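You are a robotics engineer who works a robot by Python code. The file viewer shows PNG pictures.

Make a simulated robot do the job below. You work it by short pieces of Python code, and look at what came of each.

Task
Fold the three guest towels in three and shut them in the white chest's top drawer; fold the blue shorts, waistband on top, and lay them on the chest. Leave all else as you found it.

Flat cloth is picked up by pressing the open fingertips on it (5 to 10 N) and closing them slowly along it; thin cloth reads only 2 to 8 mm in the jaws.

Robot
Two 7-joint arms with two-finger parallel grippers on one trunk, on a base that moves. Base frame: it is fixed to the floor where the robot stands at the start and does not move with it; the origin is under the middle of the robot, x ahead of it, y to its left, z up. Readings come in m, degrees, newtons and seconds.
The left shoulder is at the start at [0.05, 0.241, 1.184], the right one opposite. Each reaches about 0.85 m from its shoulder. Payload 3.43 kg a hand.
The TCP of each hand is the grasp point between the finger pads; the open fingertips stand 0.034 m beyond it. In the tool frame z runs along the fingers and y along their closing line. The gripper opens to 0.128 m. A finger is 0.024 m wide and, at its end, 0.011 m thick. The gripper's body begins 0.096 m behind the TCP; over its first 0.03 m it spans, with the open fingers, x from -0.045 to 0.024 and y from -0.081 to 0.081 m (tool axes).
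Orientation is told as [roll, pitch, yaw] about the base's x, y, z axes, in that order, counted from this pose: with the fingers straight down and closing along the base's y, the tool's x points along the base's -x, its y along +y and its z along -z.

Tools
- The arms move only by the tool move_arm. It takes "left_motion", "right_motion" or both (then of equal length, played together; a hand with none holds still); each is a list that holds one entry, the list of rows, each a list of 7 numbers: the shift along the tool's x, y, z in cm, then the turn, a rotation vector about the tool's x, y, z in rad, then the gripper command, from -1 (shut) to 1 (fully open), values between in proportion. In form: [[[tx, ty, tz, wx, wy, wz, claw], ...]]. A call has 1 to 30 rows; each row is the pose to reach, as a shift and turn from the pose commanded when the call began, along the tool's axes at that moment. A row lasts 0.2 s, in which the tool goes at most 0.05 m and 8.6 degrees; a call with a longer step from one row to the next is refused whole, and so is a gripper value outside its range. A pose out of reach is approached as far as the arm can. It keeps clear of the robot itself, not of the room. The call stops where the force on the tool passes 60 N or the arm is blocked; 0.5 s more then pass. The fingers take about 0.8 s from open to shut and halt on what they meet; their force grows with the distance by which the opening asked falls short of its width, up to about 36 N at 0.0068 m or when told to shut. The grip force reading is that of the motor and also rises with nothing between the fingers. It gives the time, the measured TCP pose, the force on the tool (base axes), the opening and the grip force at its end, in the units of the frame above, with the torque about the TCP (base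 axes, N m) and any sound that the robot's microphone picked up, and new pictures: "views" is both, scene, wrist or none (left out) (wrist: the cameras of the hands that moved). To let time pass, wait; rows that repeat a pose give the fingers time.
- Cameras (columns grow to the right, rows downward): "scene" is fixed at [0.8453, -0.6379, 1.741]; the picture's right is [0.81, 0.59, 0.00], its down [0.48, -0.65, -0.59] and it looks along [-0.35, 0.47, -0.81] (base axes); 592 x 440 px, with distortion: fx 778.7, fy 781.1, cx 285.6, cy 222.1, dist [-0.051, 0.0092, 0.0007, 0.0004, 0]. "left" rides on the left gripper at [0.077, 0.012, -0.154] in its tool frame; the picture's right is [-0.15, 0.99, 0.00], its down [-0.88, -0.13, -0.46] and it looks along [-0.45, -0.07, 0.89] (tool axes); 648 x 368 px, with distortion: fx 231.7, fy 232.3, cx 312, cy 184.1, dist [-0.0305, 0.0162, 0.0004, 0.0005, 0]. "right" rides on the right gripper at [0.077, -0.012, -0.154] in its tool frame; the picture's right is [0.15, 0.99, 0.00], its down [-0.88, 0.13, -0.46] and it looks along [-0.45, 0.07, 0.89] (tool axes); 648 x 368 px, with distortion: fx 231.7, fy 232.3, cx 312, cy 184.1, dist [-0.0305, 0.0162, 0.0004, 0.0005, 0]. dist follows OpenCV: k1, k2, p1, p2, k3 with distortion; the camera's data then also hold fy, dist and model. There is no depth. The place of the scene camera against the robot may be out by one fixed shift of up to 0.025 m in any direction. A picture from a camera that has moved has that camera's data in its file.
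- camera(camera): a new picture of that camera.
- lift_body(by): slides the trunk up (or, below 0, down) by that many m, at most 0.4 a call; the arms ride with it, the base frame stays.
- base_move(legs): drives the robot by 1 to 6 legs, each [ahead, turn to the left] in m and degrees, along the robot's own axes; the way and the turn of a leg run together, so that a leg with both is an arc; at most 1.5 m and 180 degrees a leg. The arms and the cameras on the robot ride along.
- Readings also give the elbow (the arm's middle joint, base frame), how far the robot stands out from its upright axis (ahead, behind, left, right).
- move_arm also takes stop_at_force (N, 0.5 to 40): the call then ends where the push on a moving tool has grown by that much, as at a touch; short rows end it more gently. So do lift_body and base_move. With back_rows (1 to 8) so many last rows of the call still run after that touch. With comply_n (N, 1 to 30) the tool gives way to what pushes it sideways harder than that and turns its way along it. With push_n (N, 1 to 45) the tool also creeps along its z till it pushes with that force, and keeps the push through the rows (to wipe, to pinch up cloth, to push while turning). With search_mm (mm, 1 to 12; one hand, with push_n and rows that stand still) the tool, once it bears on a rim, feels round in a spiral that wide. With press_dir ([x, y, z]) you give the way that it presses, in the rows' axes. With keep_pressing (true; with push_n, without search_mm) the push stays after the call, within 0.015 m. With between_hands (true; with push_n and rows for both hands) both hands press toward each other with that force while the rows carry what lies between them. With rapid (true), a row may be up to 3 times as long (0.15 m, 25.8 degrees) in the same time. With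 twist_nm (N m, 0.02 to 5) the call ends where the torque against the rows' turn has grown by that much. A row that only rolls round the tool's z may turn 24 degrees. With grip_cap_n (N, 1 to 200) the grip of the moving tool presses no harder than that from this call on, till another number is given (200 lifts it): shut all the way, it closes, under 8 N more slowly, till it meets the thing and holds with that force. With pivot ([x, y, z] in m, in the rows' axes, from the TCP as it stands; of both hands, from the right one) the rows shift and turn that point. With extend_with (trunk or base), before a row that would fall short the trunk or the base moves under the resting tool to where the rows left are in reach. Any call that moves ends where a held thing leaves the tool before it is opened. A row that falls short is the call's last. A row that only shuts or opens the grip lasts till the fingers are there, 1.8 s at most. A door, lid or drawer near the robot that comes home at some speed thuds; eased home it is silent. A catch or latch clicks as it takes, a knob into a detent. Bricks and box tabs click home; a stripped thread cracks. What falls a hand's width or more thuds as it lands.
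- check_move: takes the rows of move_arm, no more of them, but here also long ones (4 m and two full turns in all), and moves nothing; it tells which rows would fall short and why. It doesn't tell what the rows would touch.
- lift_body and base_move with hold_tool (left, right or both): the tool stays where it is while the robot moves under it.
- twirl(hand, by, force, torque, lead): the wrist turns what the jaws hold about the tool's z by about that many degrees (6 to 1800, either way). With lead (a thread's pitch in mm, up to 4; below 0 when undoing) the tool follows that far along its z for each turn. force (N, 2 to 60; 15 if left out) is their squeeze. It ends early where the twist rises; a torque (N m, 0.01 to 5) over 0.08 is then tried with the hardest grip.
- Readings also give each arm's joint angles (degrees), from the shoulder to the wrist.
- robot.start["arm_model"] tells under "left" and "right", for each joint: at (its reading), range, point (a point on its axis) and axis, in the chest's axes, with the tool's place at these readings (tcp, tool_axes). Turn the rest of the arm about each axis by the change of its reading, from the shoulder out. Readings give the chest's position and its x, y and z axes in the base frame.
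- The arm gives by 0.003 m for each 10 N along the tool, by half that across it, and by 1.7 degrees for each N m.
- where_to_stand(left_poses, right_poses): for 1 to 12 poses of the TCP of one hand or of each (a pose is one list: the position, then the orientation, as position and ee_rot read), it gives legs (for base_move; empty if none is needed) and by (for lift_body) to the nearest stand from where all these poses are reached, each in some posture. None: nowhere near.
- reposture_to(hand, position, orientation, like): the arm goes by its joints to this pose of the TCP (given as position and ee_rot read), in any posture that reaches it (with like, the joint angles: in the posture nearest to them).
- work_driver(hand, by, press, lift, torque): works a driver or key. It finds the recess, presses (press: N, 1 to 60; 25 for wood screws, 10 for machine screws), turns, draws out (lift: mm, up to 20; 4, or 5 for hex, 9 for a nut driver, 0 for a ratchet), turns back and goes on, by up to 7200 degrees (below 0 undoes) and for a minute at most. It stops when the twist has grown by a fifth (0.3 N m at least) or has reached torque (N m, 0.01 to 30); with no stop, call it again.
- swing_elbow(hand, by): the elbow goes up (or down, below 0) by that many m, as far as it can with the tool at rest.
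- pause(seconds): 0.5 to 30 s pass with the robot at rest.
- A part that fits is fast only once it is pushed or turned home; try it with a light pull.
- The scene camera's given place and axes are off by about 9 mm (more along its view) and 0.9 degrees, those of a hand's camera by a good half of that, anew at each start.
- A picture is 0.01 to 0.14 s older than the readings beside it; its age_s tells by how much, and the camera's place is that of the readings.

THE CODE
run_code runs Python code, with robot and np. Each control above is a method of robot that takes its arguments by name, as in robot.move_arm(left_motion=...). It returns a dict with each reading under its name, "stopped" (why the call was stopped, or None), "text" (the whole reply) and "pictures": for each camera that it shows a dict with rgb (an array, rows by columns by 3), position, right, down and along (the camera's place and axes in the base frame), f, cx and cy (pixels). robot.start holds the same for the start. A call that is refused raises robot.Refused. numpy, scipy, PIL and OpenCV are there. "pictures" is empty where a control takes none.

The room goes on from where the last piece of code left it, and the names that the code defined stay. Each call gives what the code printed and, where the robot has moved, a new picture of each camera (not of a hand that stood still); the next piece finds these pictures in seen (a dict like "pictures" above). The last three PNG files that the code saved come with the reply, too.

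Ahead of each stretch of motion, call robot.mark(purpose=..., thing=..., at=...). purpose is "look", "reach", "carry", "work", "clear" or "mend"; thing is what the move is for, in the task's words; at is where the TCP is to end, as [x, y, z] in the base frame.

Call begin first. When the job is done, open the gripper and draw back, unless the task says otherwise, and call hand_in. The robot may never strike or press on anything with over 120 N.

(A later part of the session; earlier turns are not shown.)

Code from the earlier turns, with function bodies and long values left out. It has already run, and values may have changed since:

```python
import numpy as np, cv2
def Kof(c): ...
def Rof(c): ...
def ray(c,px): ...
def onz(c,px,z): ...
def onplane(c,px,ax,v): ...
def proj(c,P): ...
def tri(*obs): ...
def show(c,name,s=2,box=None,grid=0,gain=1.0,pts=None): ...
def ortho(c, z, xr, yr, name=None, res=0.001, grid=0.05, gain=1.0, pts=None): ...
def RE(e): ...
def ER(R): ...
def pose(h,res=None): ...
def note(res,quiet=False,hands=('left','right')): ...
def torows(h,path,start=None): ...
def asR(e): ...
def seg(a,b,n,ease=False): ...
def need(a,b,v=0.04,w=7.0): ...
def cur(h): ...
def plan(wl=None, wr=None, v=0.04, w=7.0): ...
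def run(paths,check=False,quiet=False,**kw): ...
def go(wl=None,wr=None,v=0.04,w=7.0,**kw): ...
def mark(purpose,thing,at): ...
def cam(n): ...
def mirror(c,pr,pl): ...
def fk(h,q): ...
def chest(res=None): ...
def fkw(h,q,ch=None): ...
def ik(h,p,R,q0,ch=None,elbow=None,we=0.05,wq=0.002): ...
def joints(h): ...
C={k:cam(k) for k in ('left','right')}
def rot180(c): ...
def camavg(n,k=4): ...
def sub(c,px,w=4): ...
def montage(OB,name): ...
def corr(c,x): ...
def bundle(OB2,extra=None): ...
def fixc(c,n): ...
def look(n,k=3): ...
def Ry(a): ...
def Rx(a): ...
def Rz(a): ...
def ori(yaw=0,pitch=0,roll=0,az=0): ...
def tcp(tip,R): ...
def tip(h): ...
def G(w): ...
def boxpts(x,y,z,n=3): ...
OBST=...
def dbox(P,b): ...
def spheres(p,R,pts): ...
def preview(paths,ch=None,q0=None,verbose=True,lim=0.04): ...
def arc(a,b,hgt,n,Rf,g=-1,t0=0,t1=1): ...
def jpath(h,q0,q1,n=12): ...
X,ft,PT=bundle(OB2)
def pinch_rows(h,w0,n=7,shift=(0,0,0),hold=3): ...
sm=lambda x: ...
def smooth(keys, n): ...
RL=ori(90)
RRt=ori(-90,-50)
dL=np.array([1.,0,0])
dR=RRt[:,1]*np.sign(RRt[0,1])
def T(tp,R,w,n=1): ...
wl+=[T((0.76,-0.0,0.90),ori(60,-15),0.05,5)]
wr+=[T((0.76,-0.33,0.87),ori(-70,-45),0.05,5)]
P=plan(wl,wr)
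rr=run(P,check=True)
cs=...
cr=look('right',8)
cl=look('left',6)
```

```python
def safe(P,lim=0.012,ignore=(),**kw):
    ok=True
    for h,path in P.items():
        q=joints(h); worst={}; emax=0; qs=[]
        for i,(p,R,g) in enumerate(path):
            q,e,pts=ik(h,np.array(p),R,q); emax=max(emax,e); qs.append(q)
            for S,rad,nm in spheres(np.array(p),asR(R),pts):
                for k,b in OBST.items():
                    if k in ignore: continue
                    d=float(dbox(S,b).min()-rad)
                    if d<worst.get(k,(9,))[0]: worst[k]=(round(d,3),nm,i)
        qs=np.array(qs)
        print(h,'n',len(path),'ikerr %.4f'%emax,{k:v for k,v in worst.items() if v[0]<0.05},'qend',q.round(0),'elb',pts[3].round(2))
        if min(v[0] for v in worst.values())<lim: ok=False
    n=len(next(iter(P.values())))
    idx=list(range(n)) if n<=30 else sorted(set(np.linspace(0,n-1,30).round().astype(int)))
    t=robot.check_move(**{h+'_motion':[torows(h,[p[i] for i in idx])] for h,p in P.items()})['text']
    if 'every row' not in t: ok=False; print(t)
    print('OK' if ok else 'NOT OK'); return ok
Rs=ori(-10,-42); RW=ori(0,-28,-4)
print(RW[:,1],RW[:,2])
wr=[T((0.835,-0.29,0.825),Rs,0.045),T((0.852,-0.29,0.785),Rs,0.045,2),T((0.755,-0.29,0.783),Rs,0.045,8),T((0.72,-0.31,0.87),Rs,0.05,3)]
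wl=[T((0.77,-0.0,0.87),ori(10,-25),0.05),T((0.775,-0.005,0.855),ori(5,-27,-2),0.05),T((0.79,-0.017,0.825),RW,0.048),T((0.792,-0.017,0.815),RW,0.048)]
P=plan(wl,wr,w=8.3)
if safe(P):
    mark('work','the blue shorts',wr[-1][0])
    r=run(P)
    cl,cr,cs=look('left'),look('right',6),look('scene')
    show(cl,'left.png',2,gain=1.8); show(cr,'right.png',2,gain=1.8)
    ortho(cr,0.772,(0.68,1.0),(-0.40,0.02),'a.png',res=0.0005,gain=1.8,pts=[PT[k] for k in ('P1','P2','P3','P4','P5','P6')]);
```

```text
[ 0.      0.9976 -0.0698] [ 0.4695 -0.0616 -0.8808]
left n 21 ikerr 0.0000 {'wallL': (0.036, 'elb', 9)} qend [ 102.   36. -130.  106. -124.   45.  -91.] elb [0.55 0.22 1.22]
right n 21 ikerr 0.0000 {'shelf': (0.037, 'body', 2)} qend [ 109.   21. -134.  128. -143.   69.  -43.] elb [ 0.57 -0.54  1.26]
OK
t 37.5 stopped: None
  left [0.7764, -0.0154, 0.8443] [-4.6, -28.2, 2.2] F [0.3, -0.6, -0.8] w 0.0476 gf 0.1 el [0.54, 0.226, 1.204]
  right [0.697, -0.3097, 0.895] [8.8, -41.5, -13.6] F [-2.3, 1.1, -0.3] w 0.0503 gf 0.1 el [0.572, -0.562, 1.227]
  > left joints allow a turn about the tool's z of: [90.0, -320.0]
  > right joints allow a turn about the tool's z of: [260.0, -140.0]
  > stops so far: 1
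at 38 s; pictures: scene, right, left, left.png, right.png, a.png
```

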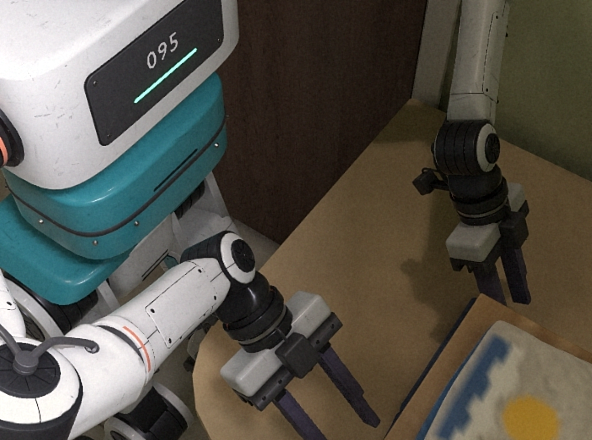

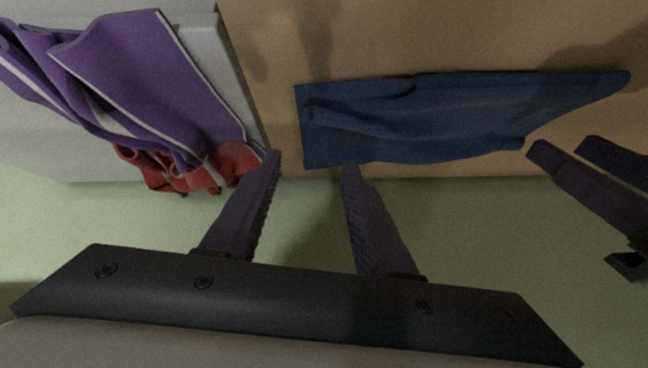

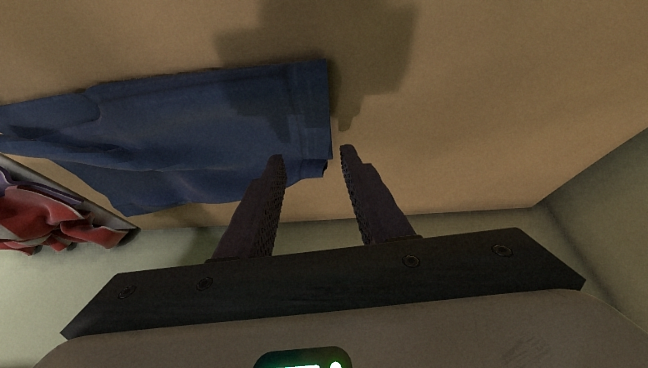

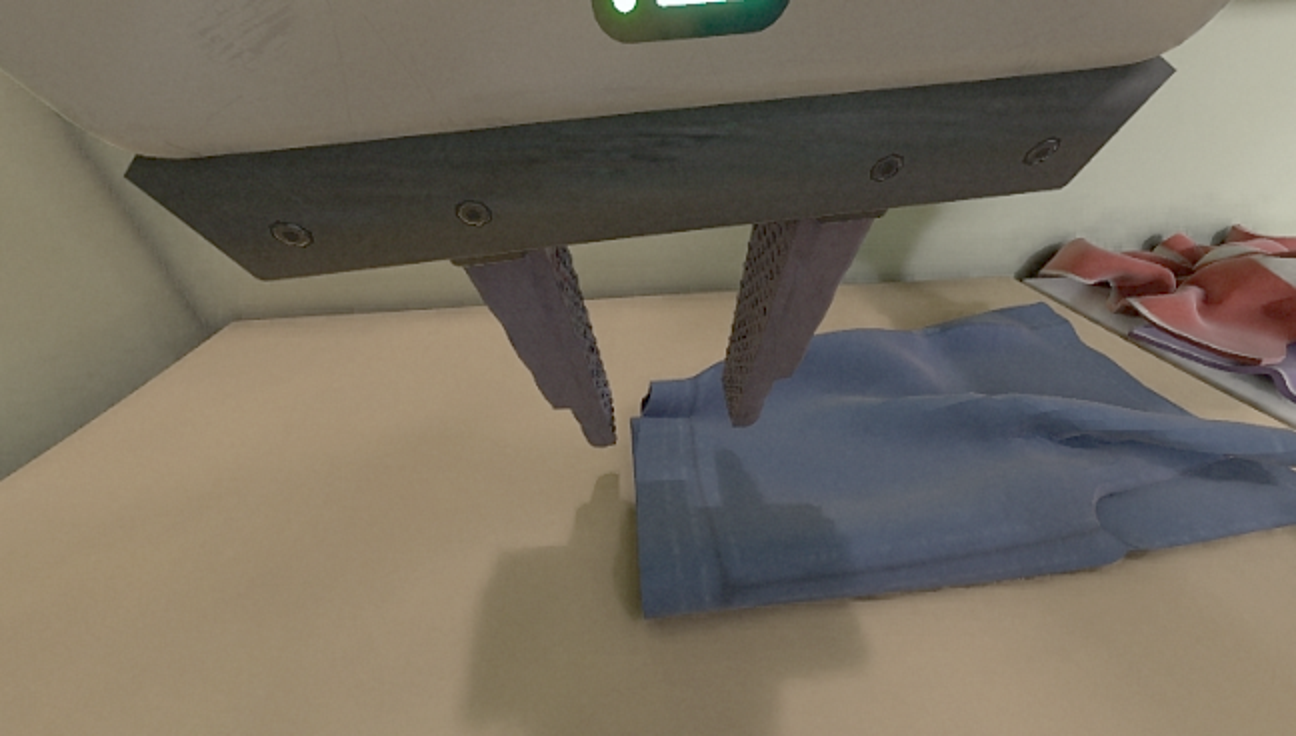

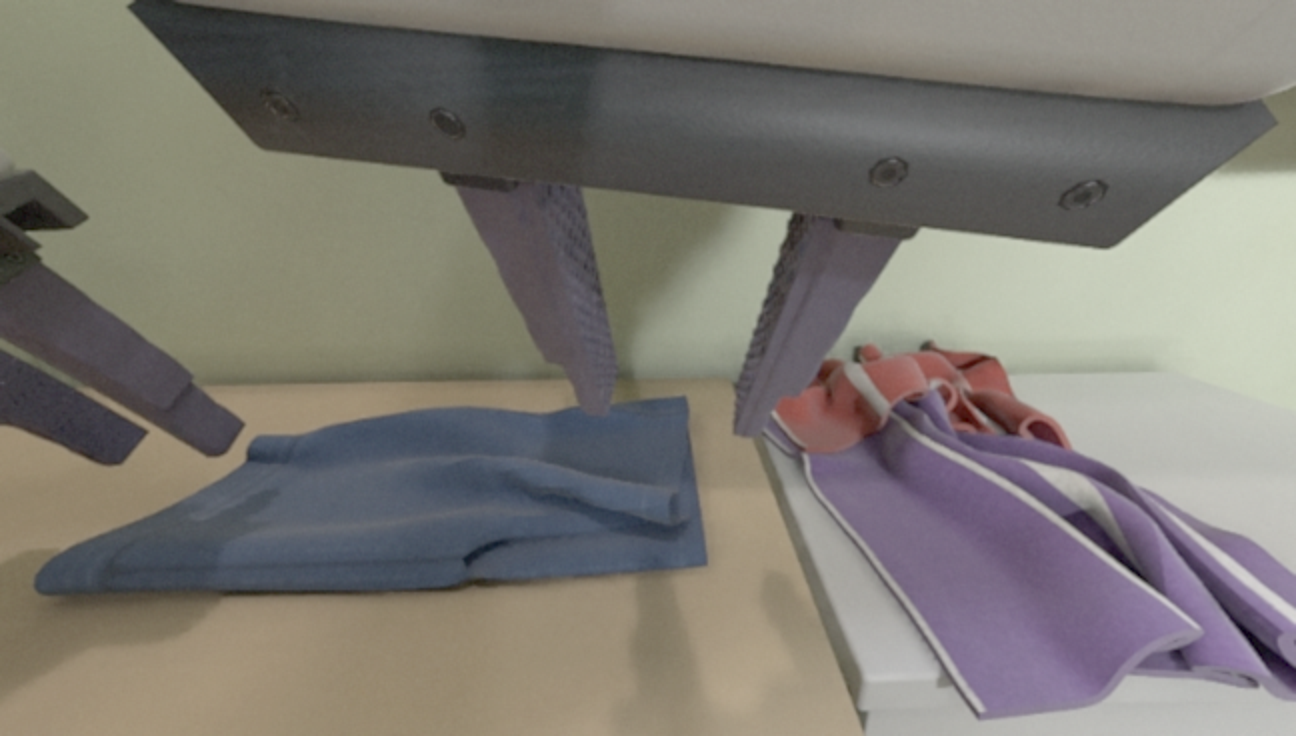

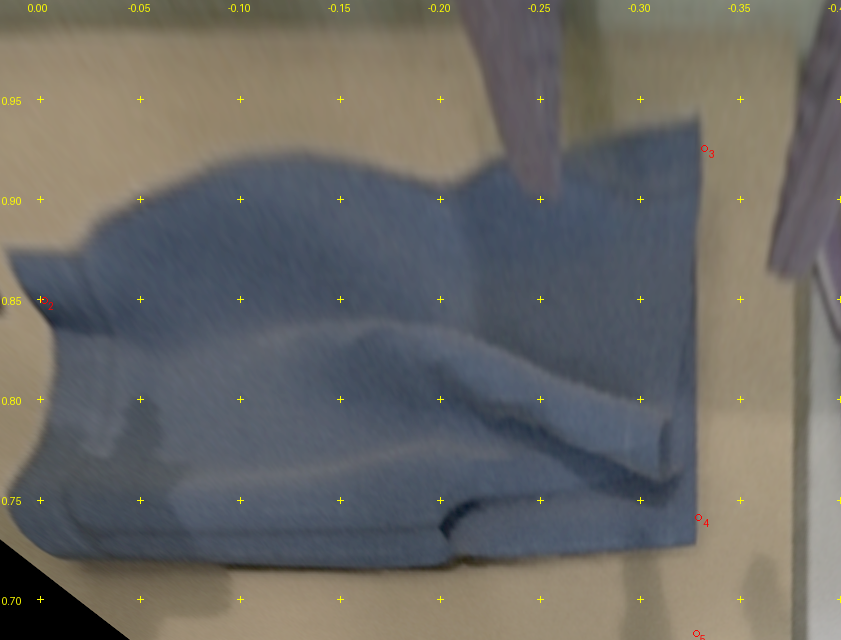

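```python
for px in [(322,308),(318,250),(316,210)]: print(onz(cl,px,0.772),onz(cl,px,0.764))
wl=[T((0.795,-0.017,0.775),RW,0.048,3),T((0.795,-0.017,0.7675),RW,0.048,3),T((0.795,-0.017,0.7675),RW,0.048,2)]
wr=[T((0.69,-0.42,0.91),ori(-10,-42),0.06),T((0.69,-0.52,0.93),ori(-5,-40),0.07),T((0.69,-0.54,0.93),ori(-5,-40),0.07)]
P=plan(wl,wr)
if safe(P):
    mark('reach','the blue shorts',wl[-1][0]); r=run(P); print(tip('left'))
```

```text
[0.7269 0.0002 0.772 ] [0.7311 0.0002 0.764 ]
[ 0.7804 -0.0003  0.772 ] [ 0.7871 -0.0003  0.764 ]
[ 0.8364 -0.0016  0.772 ] [ 0.8457 -0.0017  0.764 ]
left n 9 ikerr 0.0000 {'wallL': (0.043, 'elb', 0)} qend [  91.   36. -125.  100. -131.   45.  -91.] elb [0.55 0.22 1.18]
right n 9 ikerr 0.0051 {} qend [ 132.   92. -143.  139. -133.   59. -116.] elb [ 0.3  -0.75  1.17]
OK
t 39.7 stopped: None
  left [0.779, -0.0151, 0.7988] [-4.7, -28.2, 2.2] F [0.3, -0.8, 2.2] w 0.0476 gf 0.0 el [0.548, 0.217, 1.176]
  right [0.6685, -0.5405, 0.9562] [4.1, -39.9, -6.5] F [-1.9, 1.9, 1.5] w 0.0698 gf 0.2 el [0.304, -0.748, 1.179]
  > left joints allow a turn about the tool's z of: [100.0, -320.0]
  > right joints allow a turn about the tool's z of: [280.0, -50.0]
  > stops so far: 1
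[ 0.7951 -0.0173  0.7689]
at 40 s; pictures: scene, right, left
```

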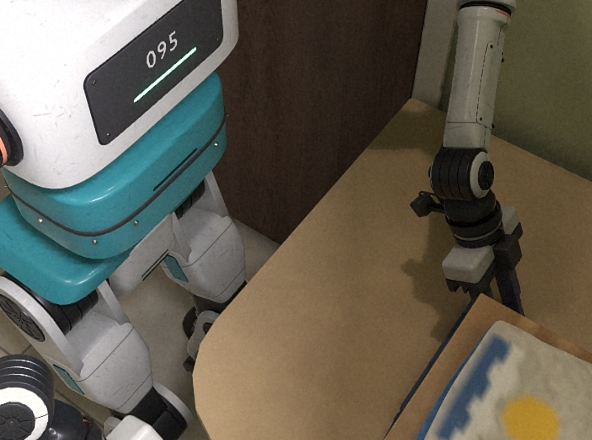

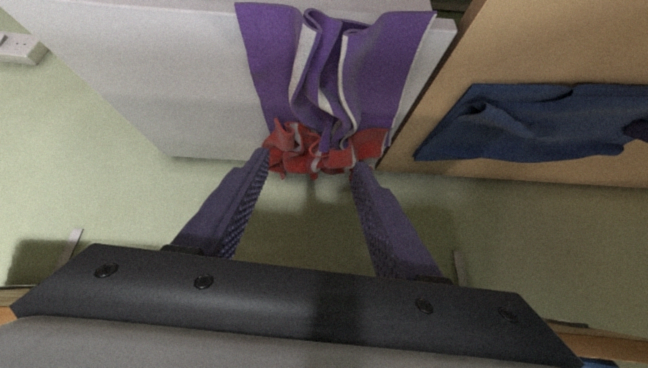

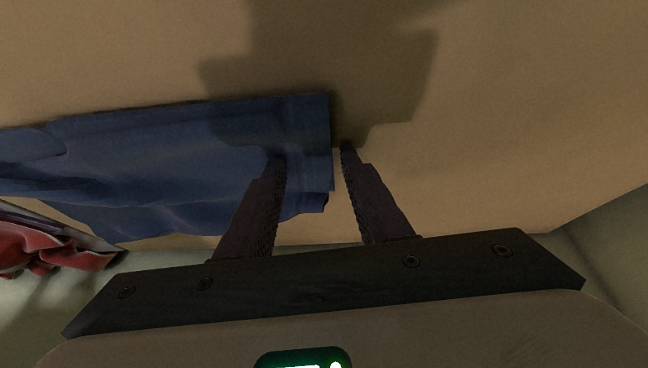

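```python
p,R=pose('left')
rows=[(p+[0,0,-0.002],R,G(0.048))]*2+[(a+[0,0,-0.002],b,g) for a,b,g in pinch_rows('left',0.048,shift=(0,-0.017,0))]
r=run({'left':rows})
cl=look('left'); show(cl,'left.png',5,(220,130,440,300),gain=2)
```

```text
t 43.1 stopped: None
  left [0.781, -0.0293, 0.8004] [-4.1, -28.1, 2.3] F [0.0, 4.2, 9.0] w 0.007 gf 10.0 el [0.555, 0.205, 1.175]
  > left joints allow a turn about the tool's z of: [100.0, -320.0]
  > stops so far: 1
at 43 s; pictures: scene, left, left.png
```

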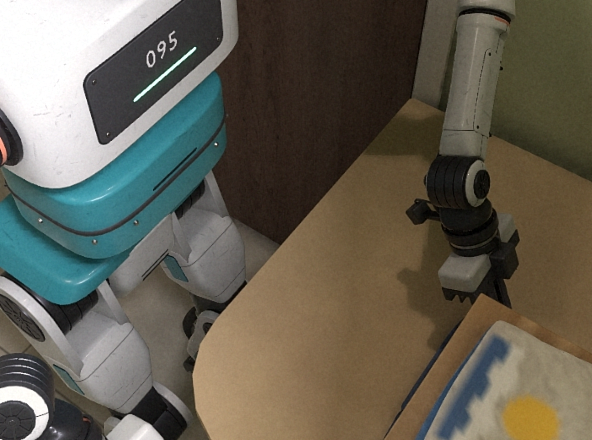

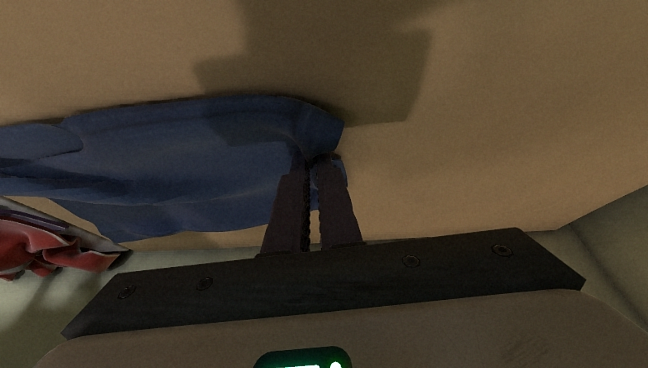

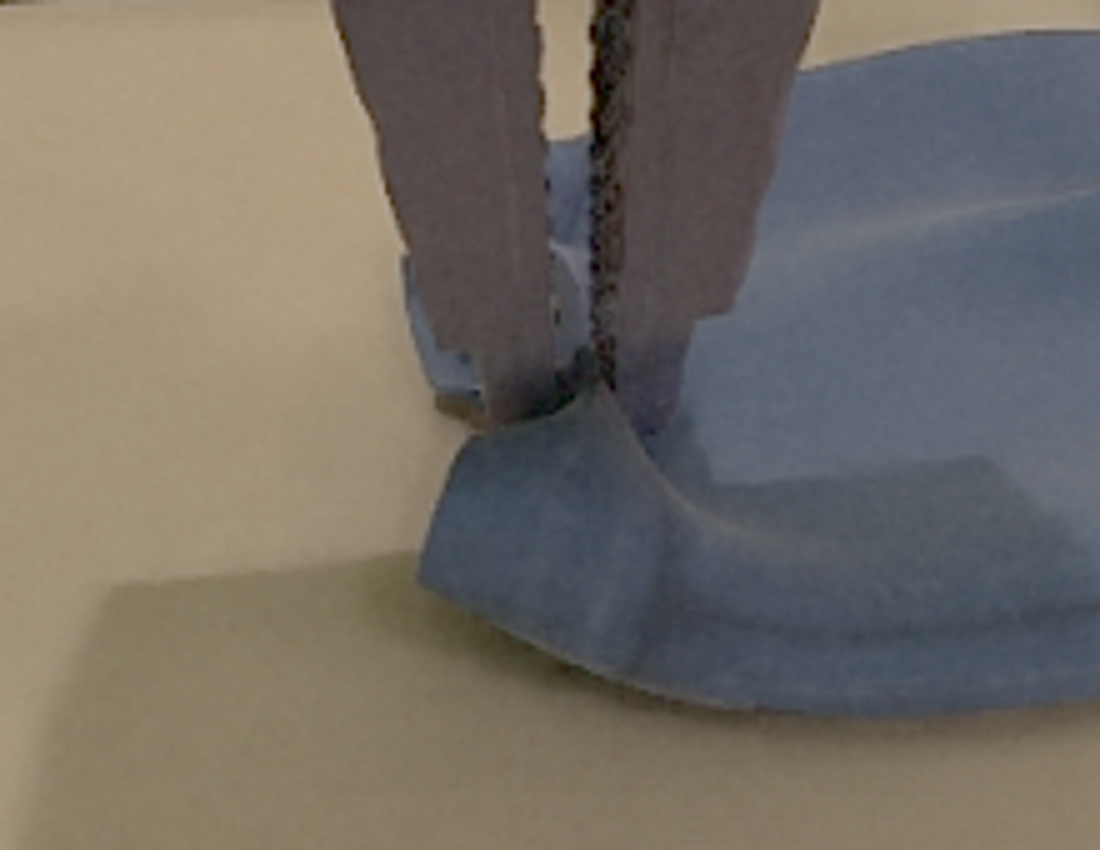

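```python
tl=tip('left')
P={'left':arc(tl,(0.797,-0.297,0.802),0.082,18,lambda t:ori(0,-28-8*np.sin(np.pi*t),-4+16*t))}
if safe(P):
    mark('work','the blue shorts',P['left'][-1][0]); r=run(P)
    cl,cr=look('left'),look('right',6); show(cl,'left.png',2,gain=1.8); show(cr,'right.png',4,(0,130,330,330),gain=1.8)
    ortho(cl,0.775,(0.68,1.0),(-0.40,-0.05),'a.png',res=0.0005,gain=1.8,pts=[PT[k] for k in ('P1','P2','P3','P4','P5','P6')]);
```

```text
left n 18 ikerr 0.0000 {'shelf': (0.023, 'body', 10)} qend [  82.  -21. -113.   51. -115.   75. -100.] elb [ 0.57 -0.08  1.14]
left hand would fall short: row 18 (row 18: the arm would meet the robot's body; short by 0.007 m and 1.0 degrees; the last pose is in reach with the trunk moved by -0.05 m; with extend_with the robot looks for a place from which the rows are in reach)
NOT OK
at 43 s; pictures: scene
```

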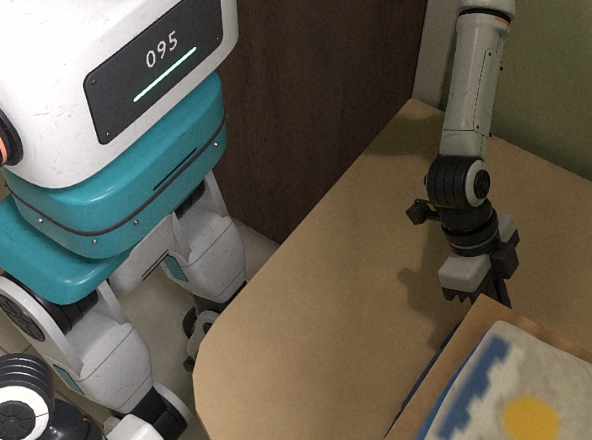

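```python
Re=ori(0,-32,-10)
P={'left':arc(tl,(0.797,-0.297,0.802),0.082,18,lambda t:ori(0,-28-4*t-6*np.sin(np.pi*t),-4-6*t))}
ext={'left':P['left']+seg(P['left'][-1],T((0.797,-0.36,0.80),Re,0.04)[:3],4)}
if safe(ext):
    mark('work','the blue shorts',P['left'][-1][0]); r=run(P)
    cl,cr=look('left'),look('right',6); show(cl,'left.png',2,gain=1.8); show(cr,'right.png',4,(0,130,330,330),gain=1.8)
    ortho(cl,0.775,(0.68,1.0),(-0.40,-0.05),'a.png',res=0.0005,gain=1.8,pts=[PT[k] for k in ('P1','P2','P3','P4','P5','P6')]);
```

```text
left n 22 ikerr 0.0000 {'shelf': (0.024, 'body', 9)} qend [  81.  -14. -111.   63. -125.   58.  -82.] elb [ 0.58 -0.05  1.13]
OK
t 47.1 stopped: None
  left [0.7744, -0.2943, 0.8274] [-12.6, -31.3, 5.9] F [-0.4, 0.5, -0.2] w 0.0059 gf 5.7 el [0.596, 0.015, 1.145]
  > left joints allow a turn about the tool's z of: [110.0, -280.0]
  > stops so far: 1
at 47 s; pictures: scene, left, left.png, right.png, a.png
```

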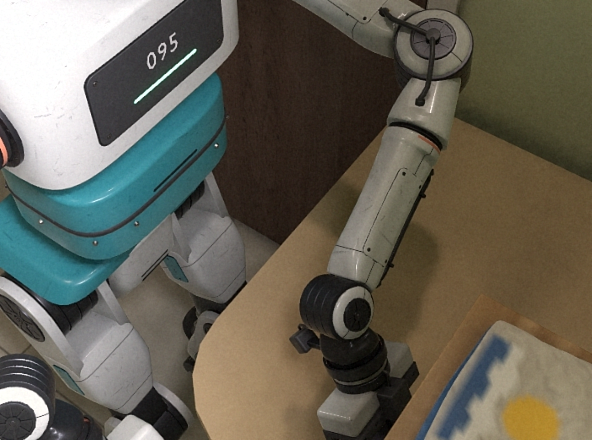

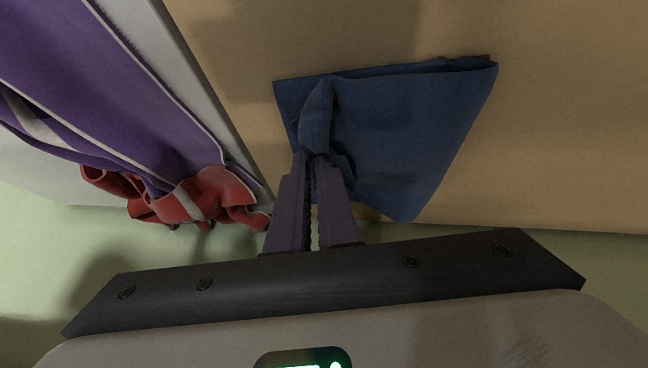

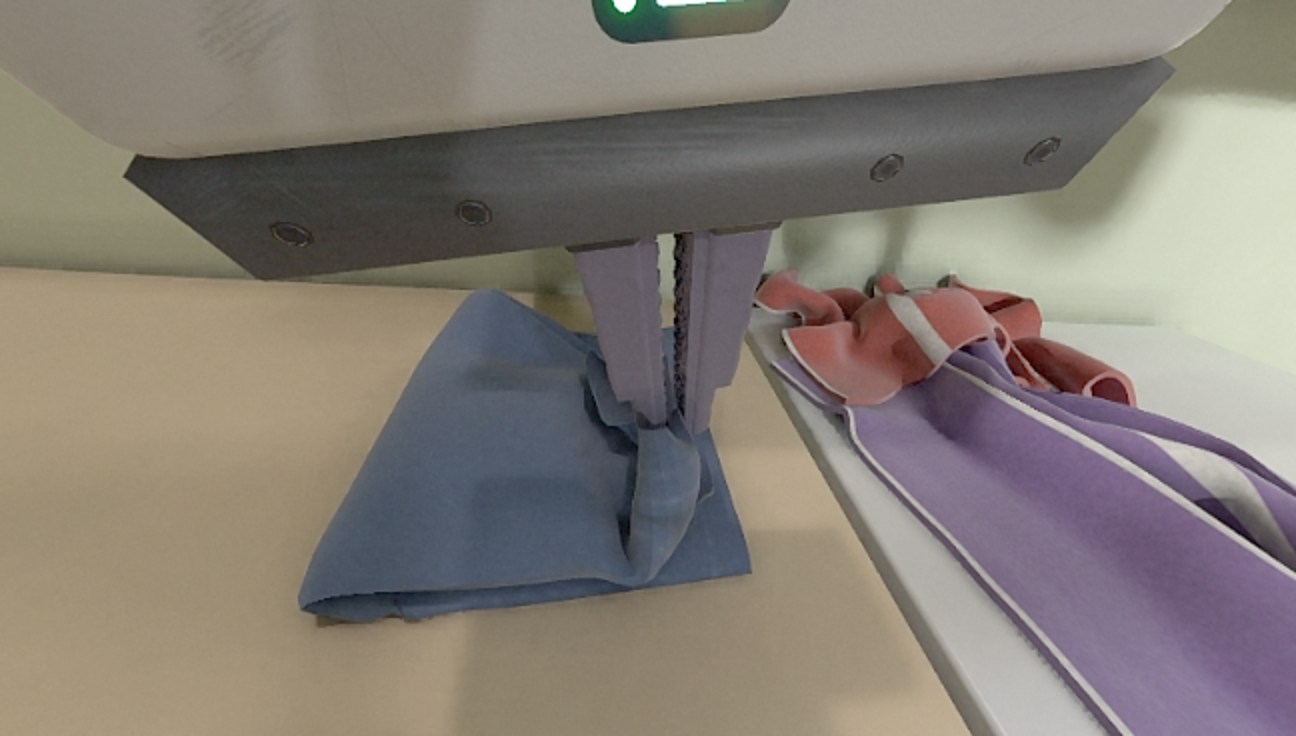

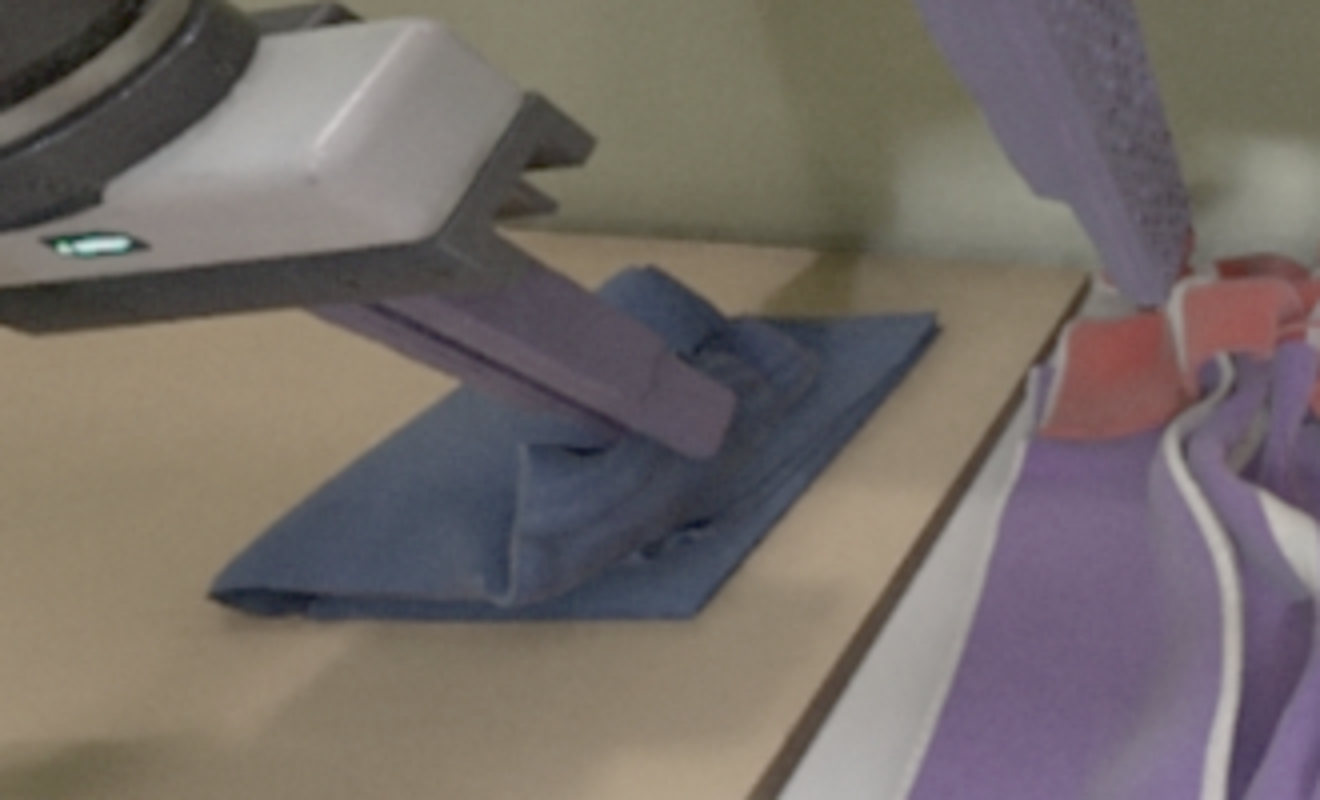

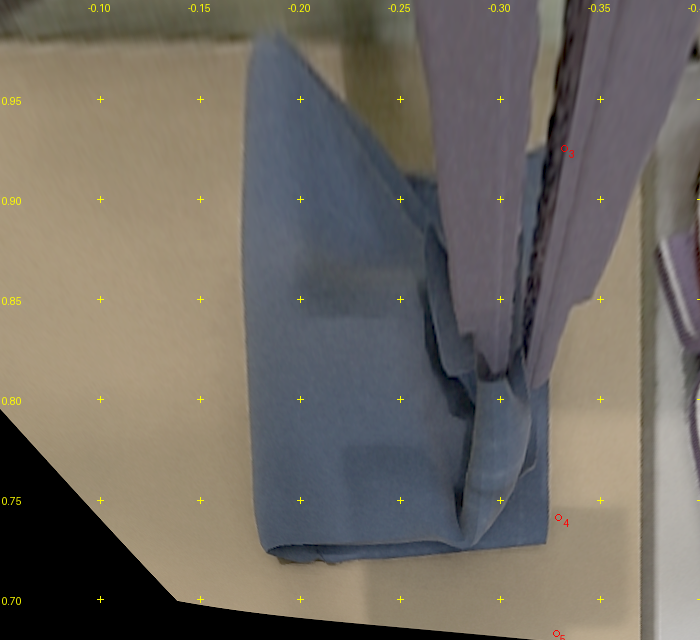

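```python
dY=-Re[:,1]; print(dY); a=np.array((0.797,-0.297,0.801))
wl=[T(a+np.array([0,-0.02,0.002]),Re,0.04,3),T(a+np.array([0,-0.021,0.002]),Re,0.04,1),T(a+np.array([0,-0.072,0.0]),Re,0.04,5),T((0.77,-0.36,0.85),Re,0.04,2),T((0.69,-0.24,0.92),ori(0,-25,-5),0.05,4)]
P=plan(wl,None)
if safe(P):
    mark('clear','the blue shorts',P['left'][-1][0]); r=run(P)
    cl,cr=look('left'),look('right',6); show(cl,'left.png',2,gain=1.8); show(cr,'right.png',4,(0,130,330,330),gain=1.8)
    ortho(cl,0.78,(0.68,1.0),(-0.40,-0.05),'a.png',res=0.0005,gain=1.8,pts=[PT[k] for k in ('P1','P2','P3','P4','P5','P6')]);
```

```text
[-0.     -0.9848  0.1736]
left n 15 ikerr 0.0000 {'shelf': (0.046, 'body', 10)} qend [ 100.    9. -103.  108. -110.   77.  -75.] elb [0.59 0.07 1.23]
OK
t 51.0 stopped: None
  left [0.6762, -0.2388, 0.952] [-5.3, -24.9, 2.4] F [0.7, 0.1, 0.0] w 0.0507 gf 0.1 el [0.595, 0.071, 1.233]
  > left joints allow a turn about the tool's z of: [100.0, -280.0]
  > stops so far: 1
at 51 s; pictures: scene, left, left.png, right.png, a.png
```

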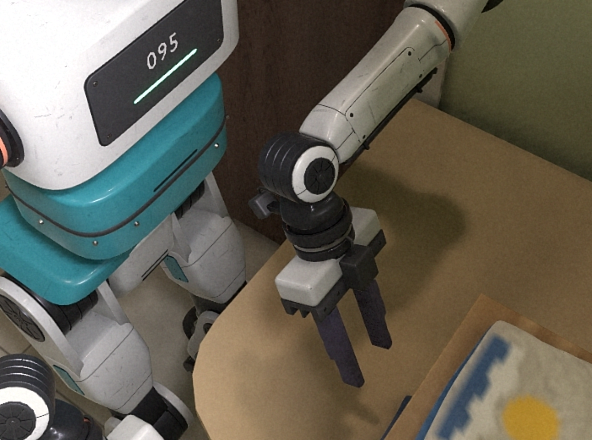

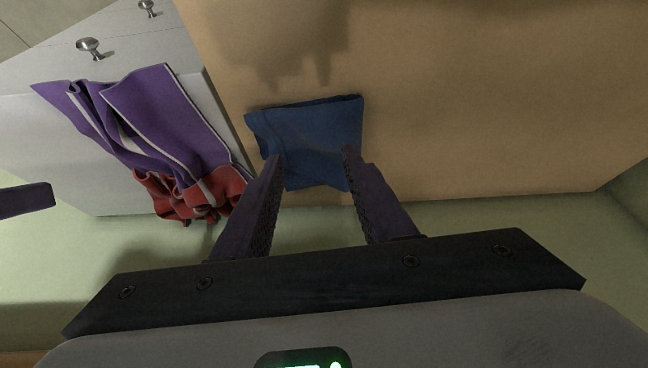

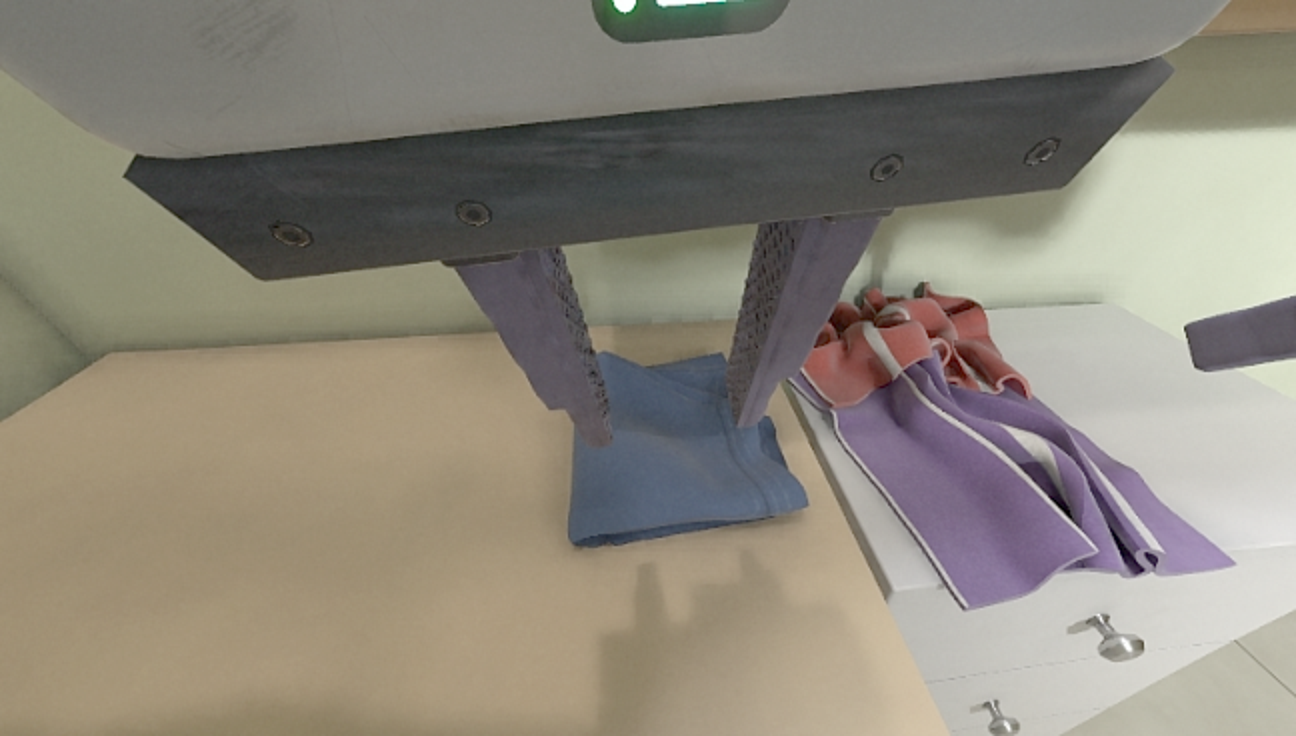

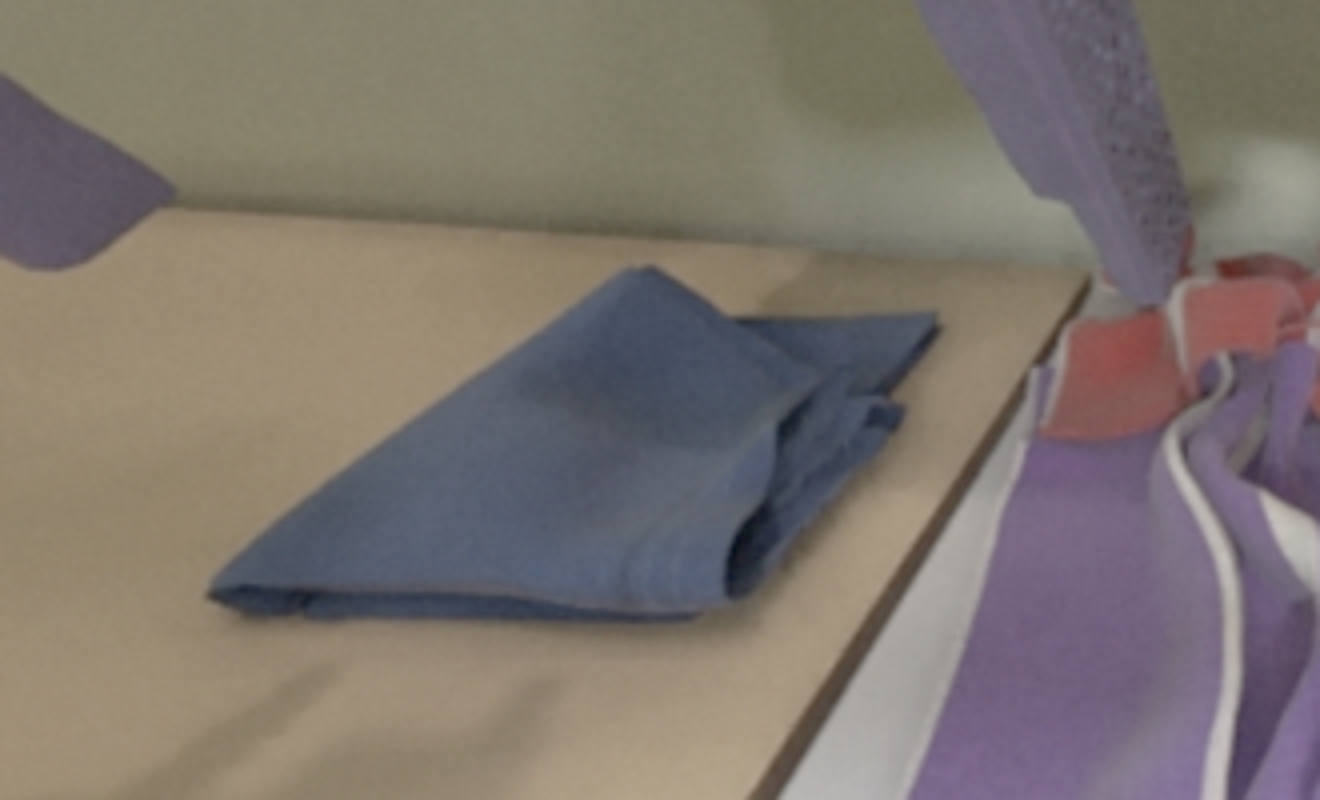

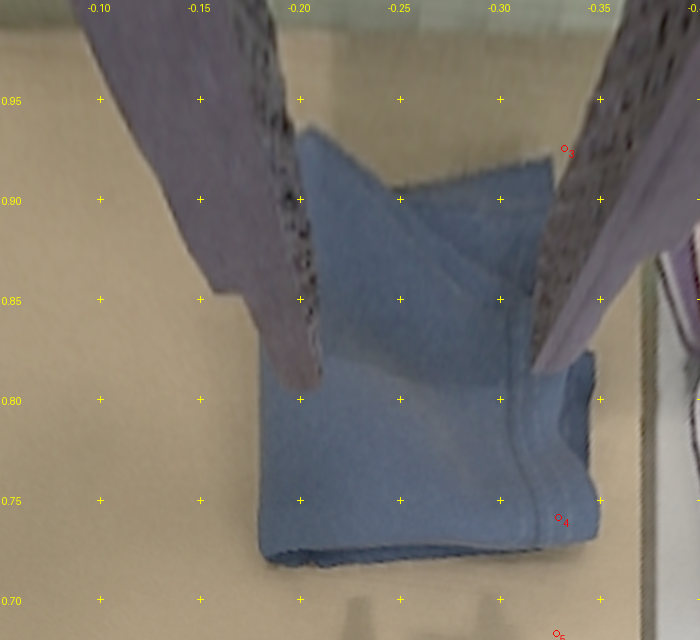

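```python
cl,cr=look('left',8),look('right',8)
show(cl,'a.png',9,(385,130,535,225),grid=10,gain=1.7); show(cr,'b.png',9,(245,175,395,260),grid=10,gain=1.7)
c0=fixc(C['right'],'right')
```

```text
at 51 s; pictures: a.png, b.png
```

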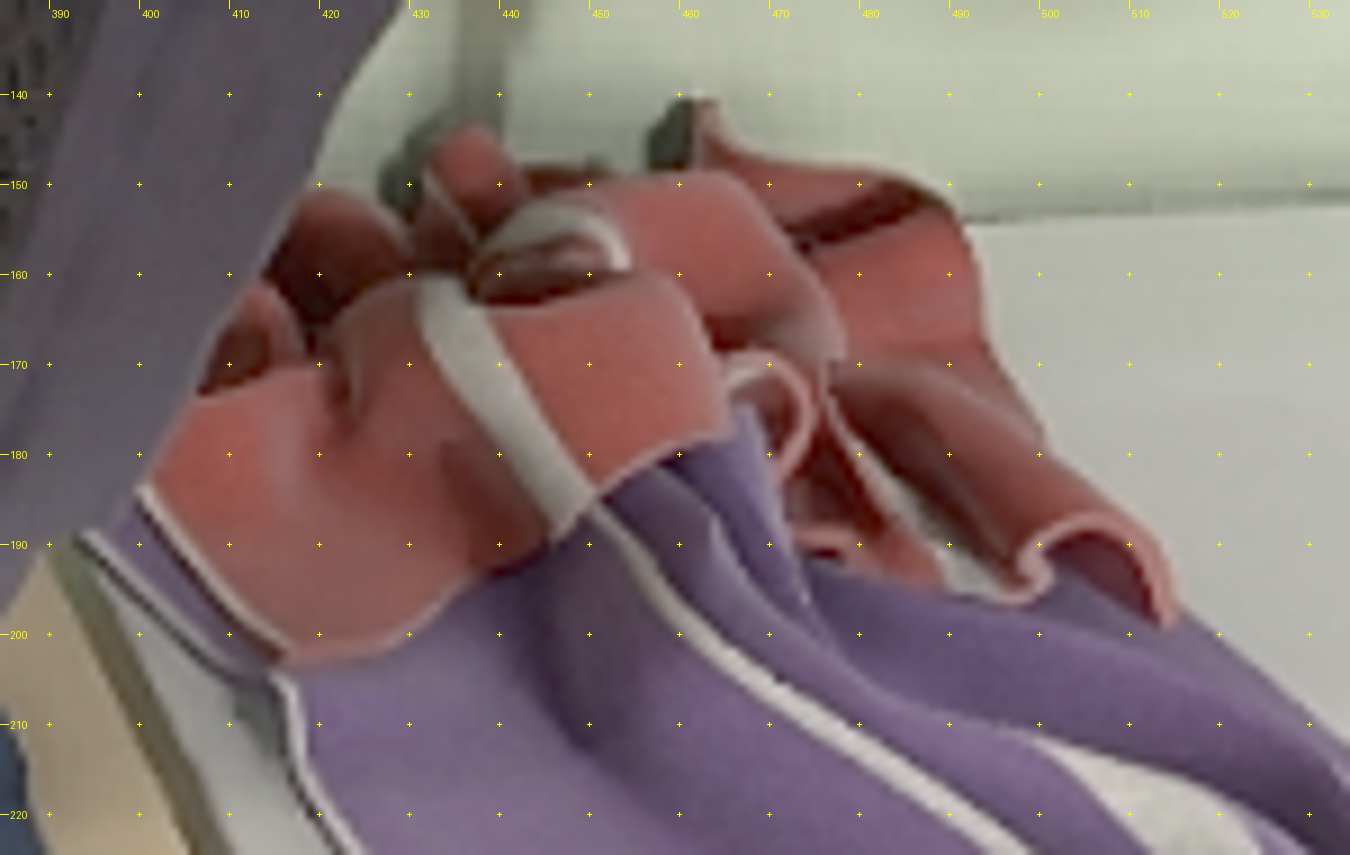

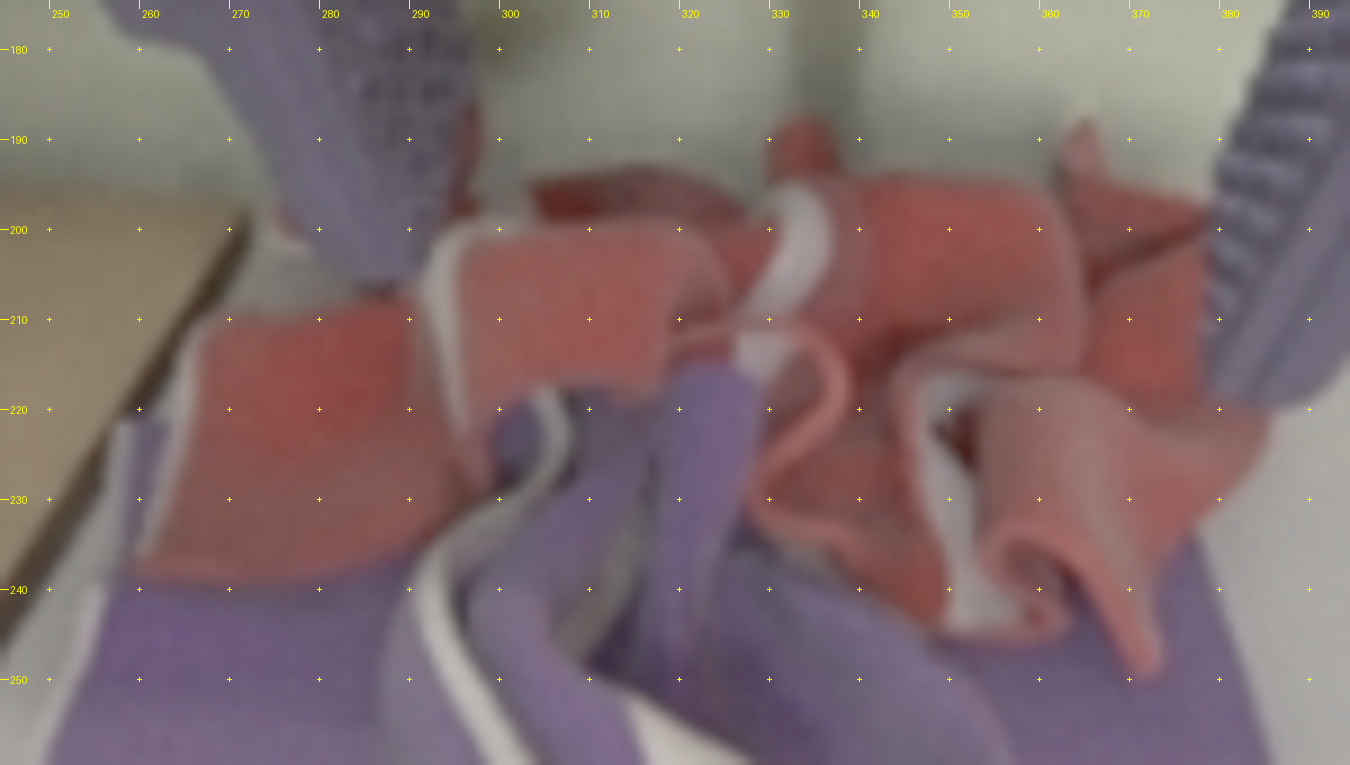

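```python
R1=tri((cl,(416,202.5)),(cr,(260,238)),(c0,(261,199))); R2=tri((cl,(514,199)),(cr,(372,249.5)),(c0,(345,217.5))); R4=tri((cl,(463,141)),(cr,(365,188)),(c0,(354.5,151.5))); T3=tri((cl,(393,189)),(cr,(258,221.5)))
print(R1,R2,R4,T3,sep='\n')
wl=[T((0.66,-0.26,1.05),ori(0,-40,0,-20),0.09),T((0.66,-0.33,1.2),ori(0,-52,0,-50),0.128)]
P=plan(wl,None,w=8.3)
if safe(P):
    mark('look','the third guest towel',P['left'][-1][0]); r=run(P)
    cl=look('left',6); show(cl,'left.png',2,gain=1.3)
```

```text
(array([ 0.8384, -0.4126,  0.7722]), [0.0003, 0.0009, 0.0008])
(array([ 0.8243, -0.6031,  0.7743]), [0.0003, 0.0004, 0.0006])
(array([ 1.015 , -0.6036,  0.7995]), [0.0013, 0.0008, 0.0008])
(array([ 0.894 , -0.3888,  0.7646]), [0.0022, 0.0022])
left n 8 ikerr 0.0000 {} qend [ 117.   19.  -79.  114. -100.   64. -123.] elb [0.55 0.13 1.32]
OK
t 53.2 stopped: None
  left [0.6438, -0.3094, 1.2211] [-0.4, -51.8, -49.7] F [-0.4, -1.3, -1.2] w 0.1275 gf 0.0 el [0.555, 0.128, 1.32]
  > left joints allow a turn about the tool's z of: [50.0, -320.0]
  > stops so far: 1
at 53 s; pictures: scene, left, left.png
```

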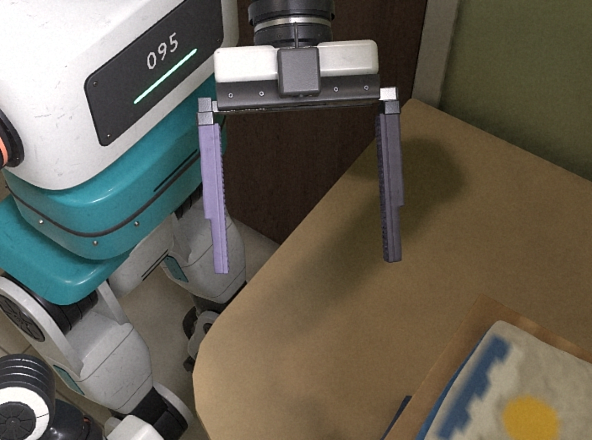

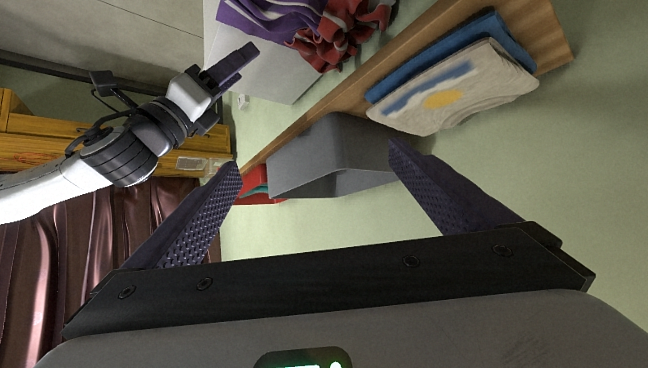

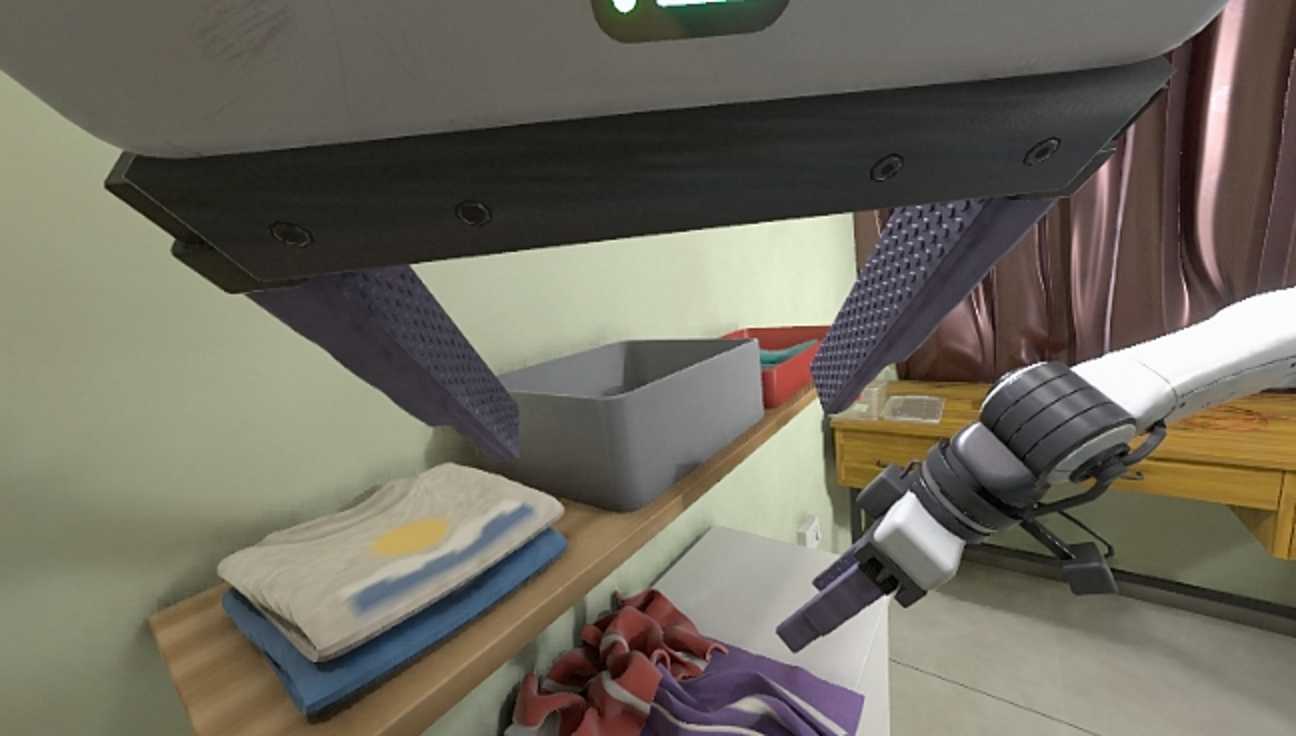

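```python
show(cl,'a.png',6,(240,150,440,250),grid=10,gain=1.3); show(cl,'b.png',7,(245,285,440,368),grid=10,gain=1.6); show(cl,'c.png',5,(400,160,648,300),grid=10,gain=1.3)
```

```text
at 53 s; pictures: a.png, b.png, c.png
```

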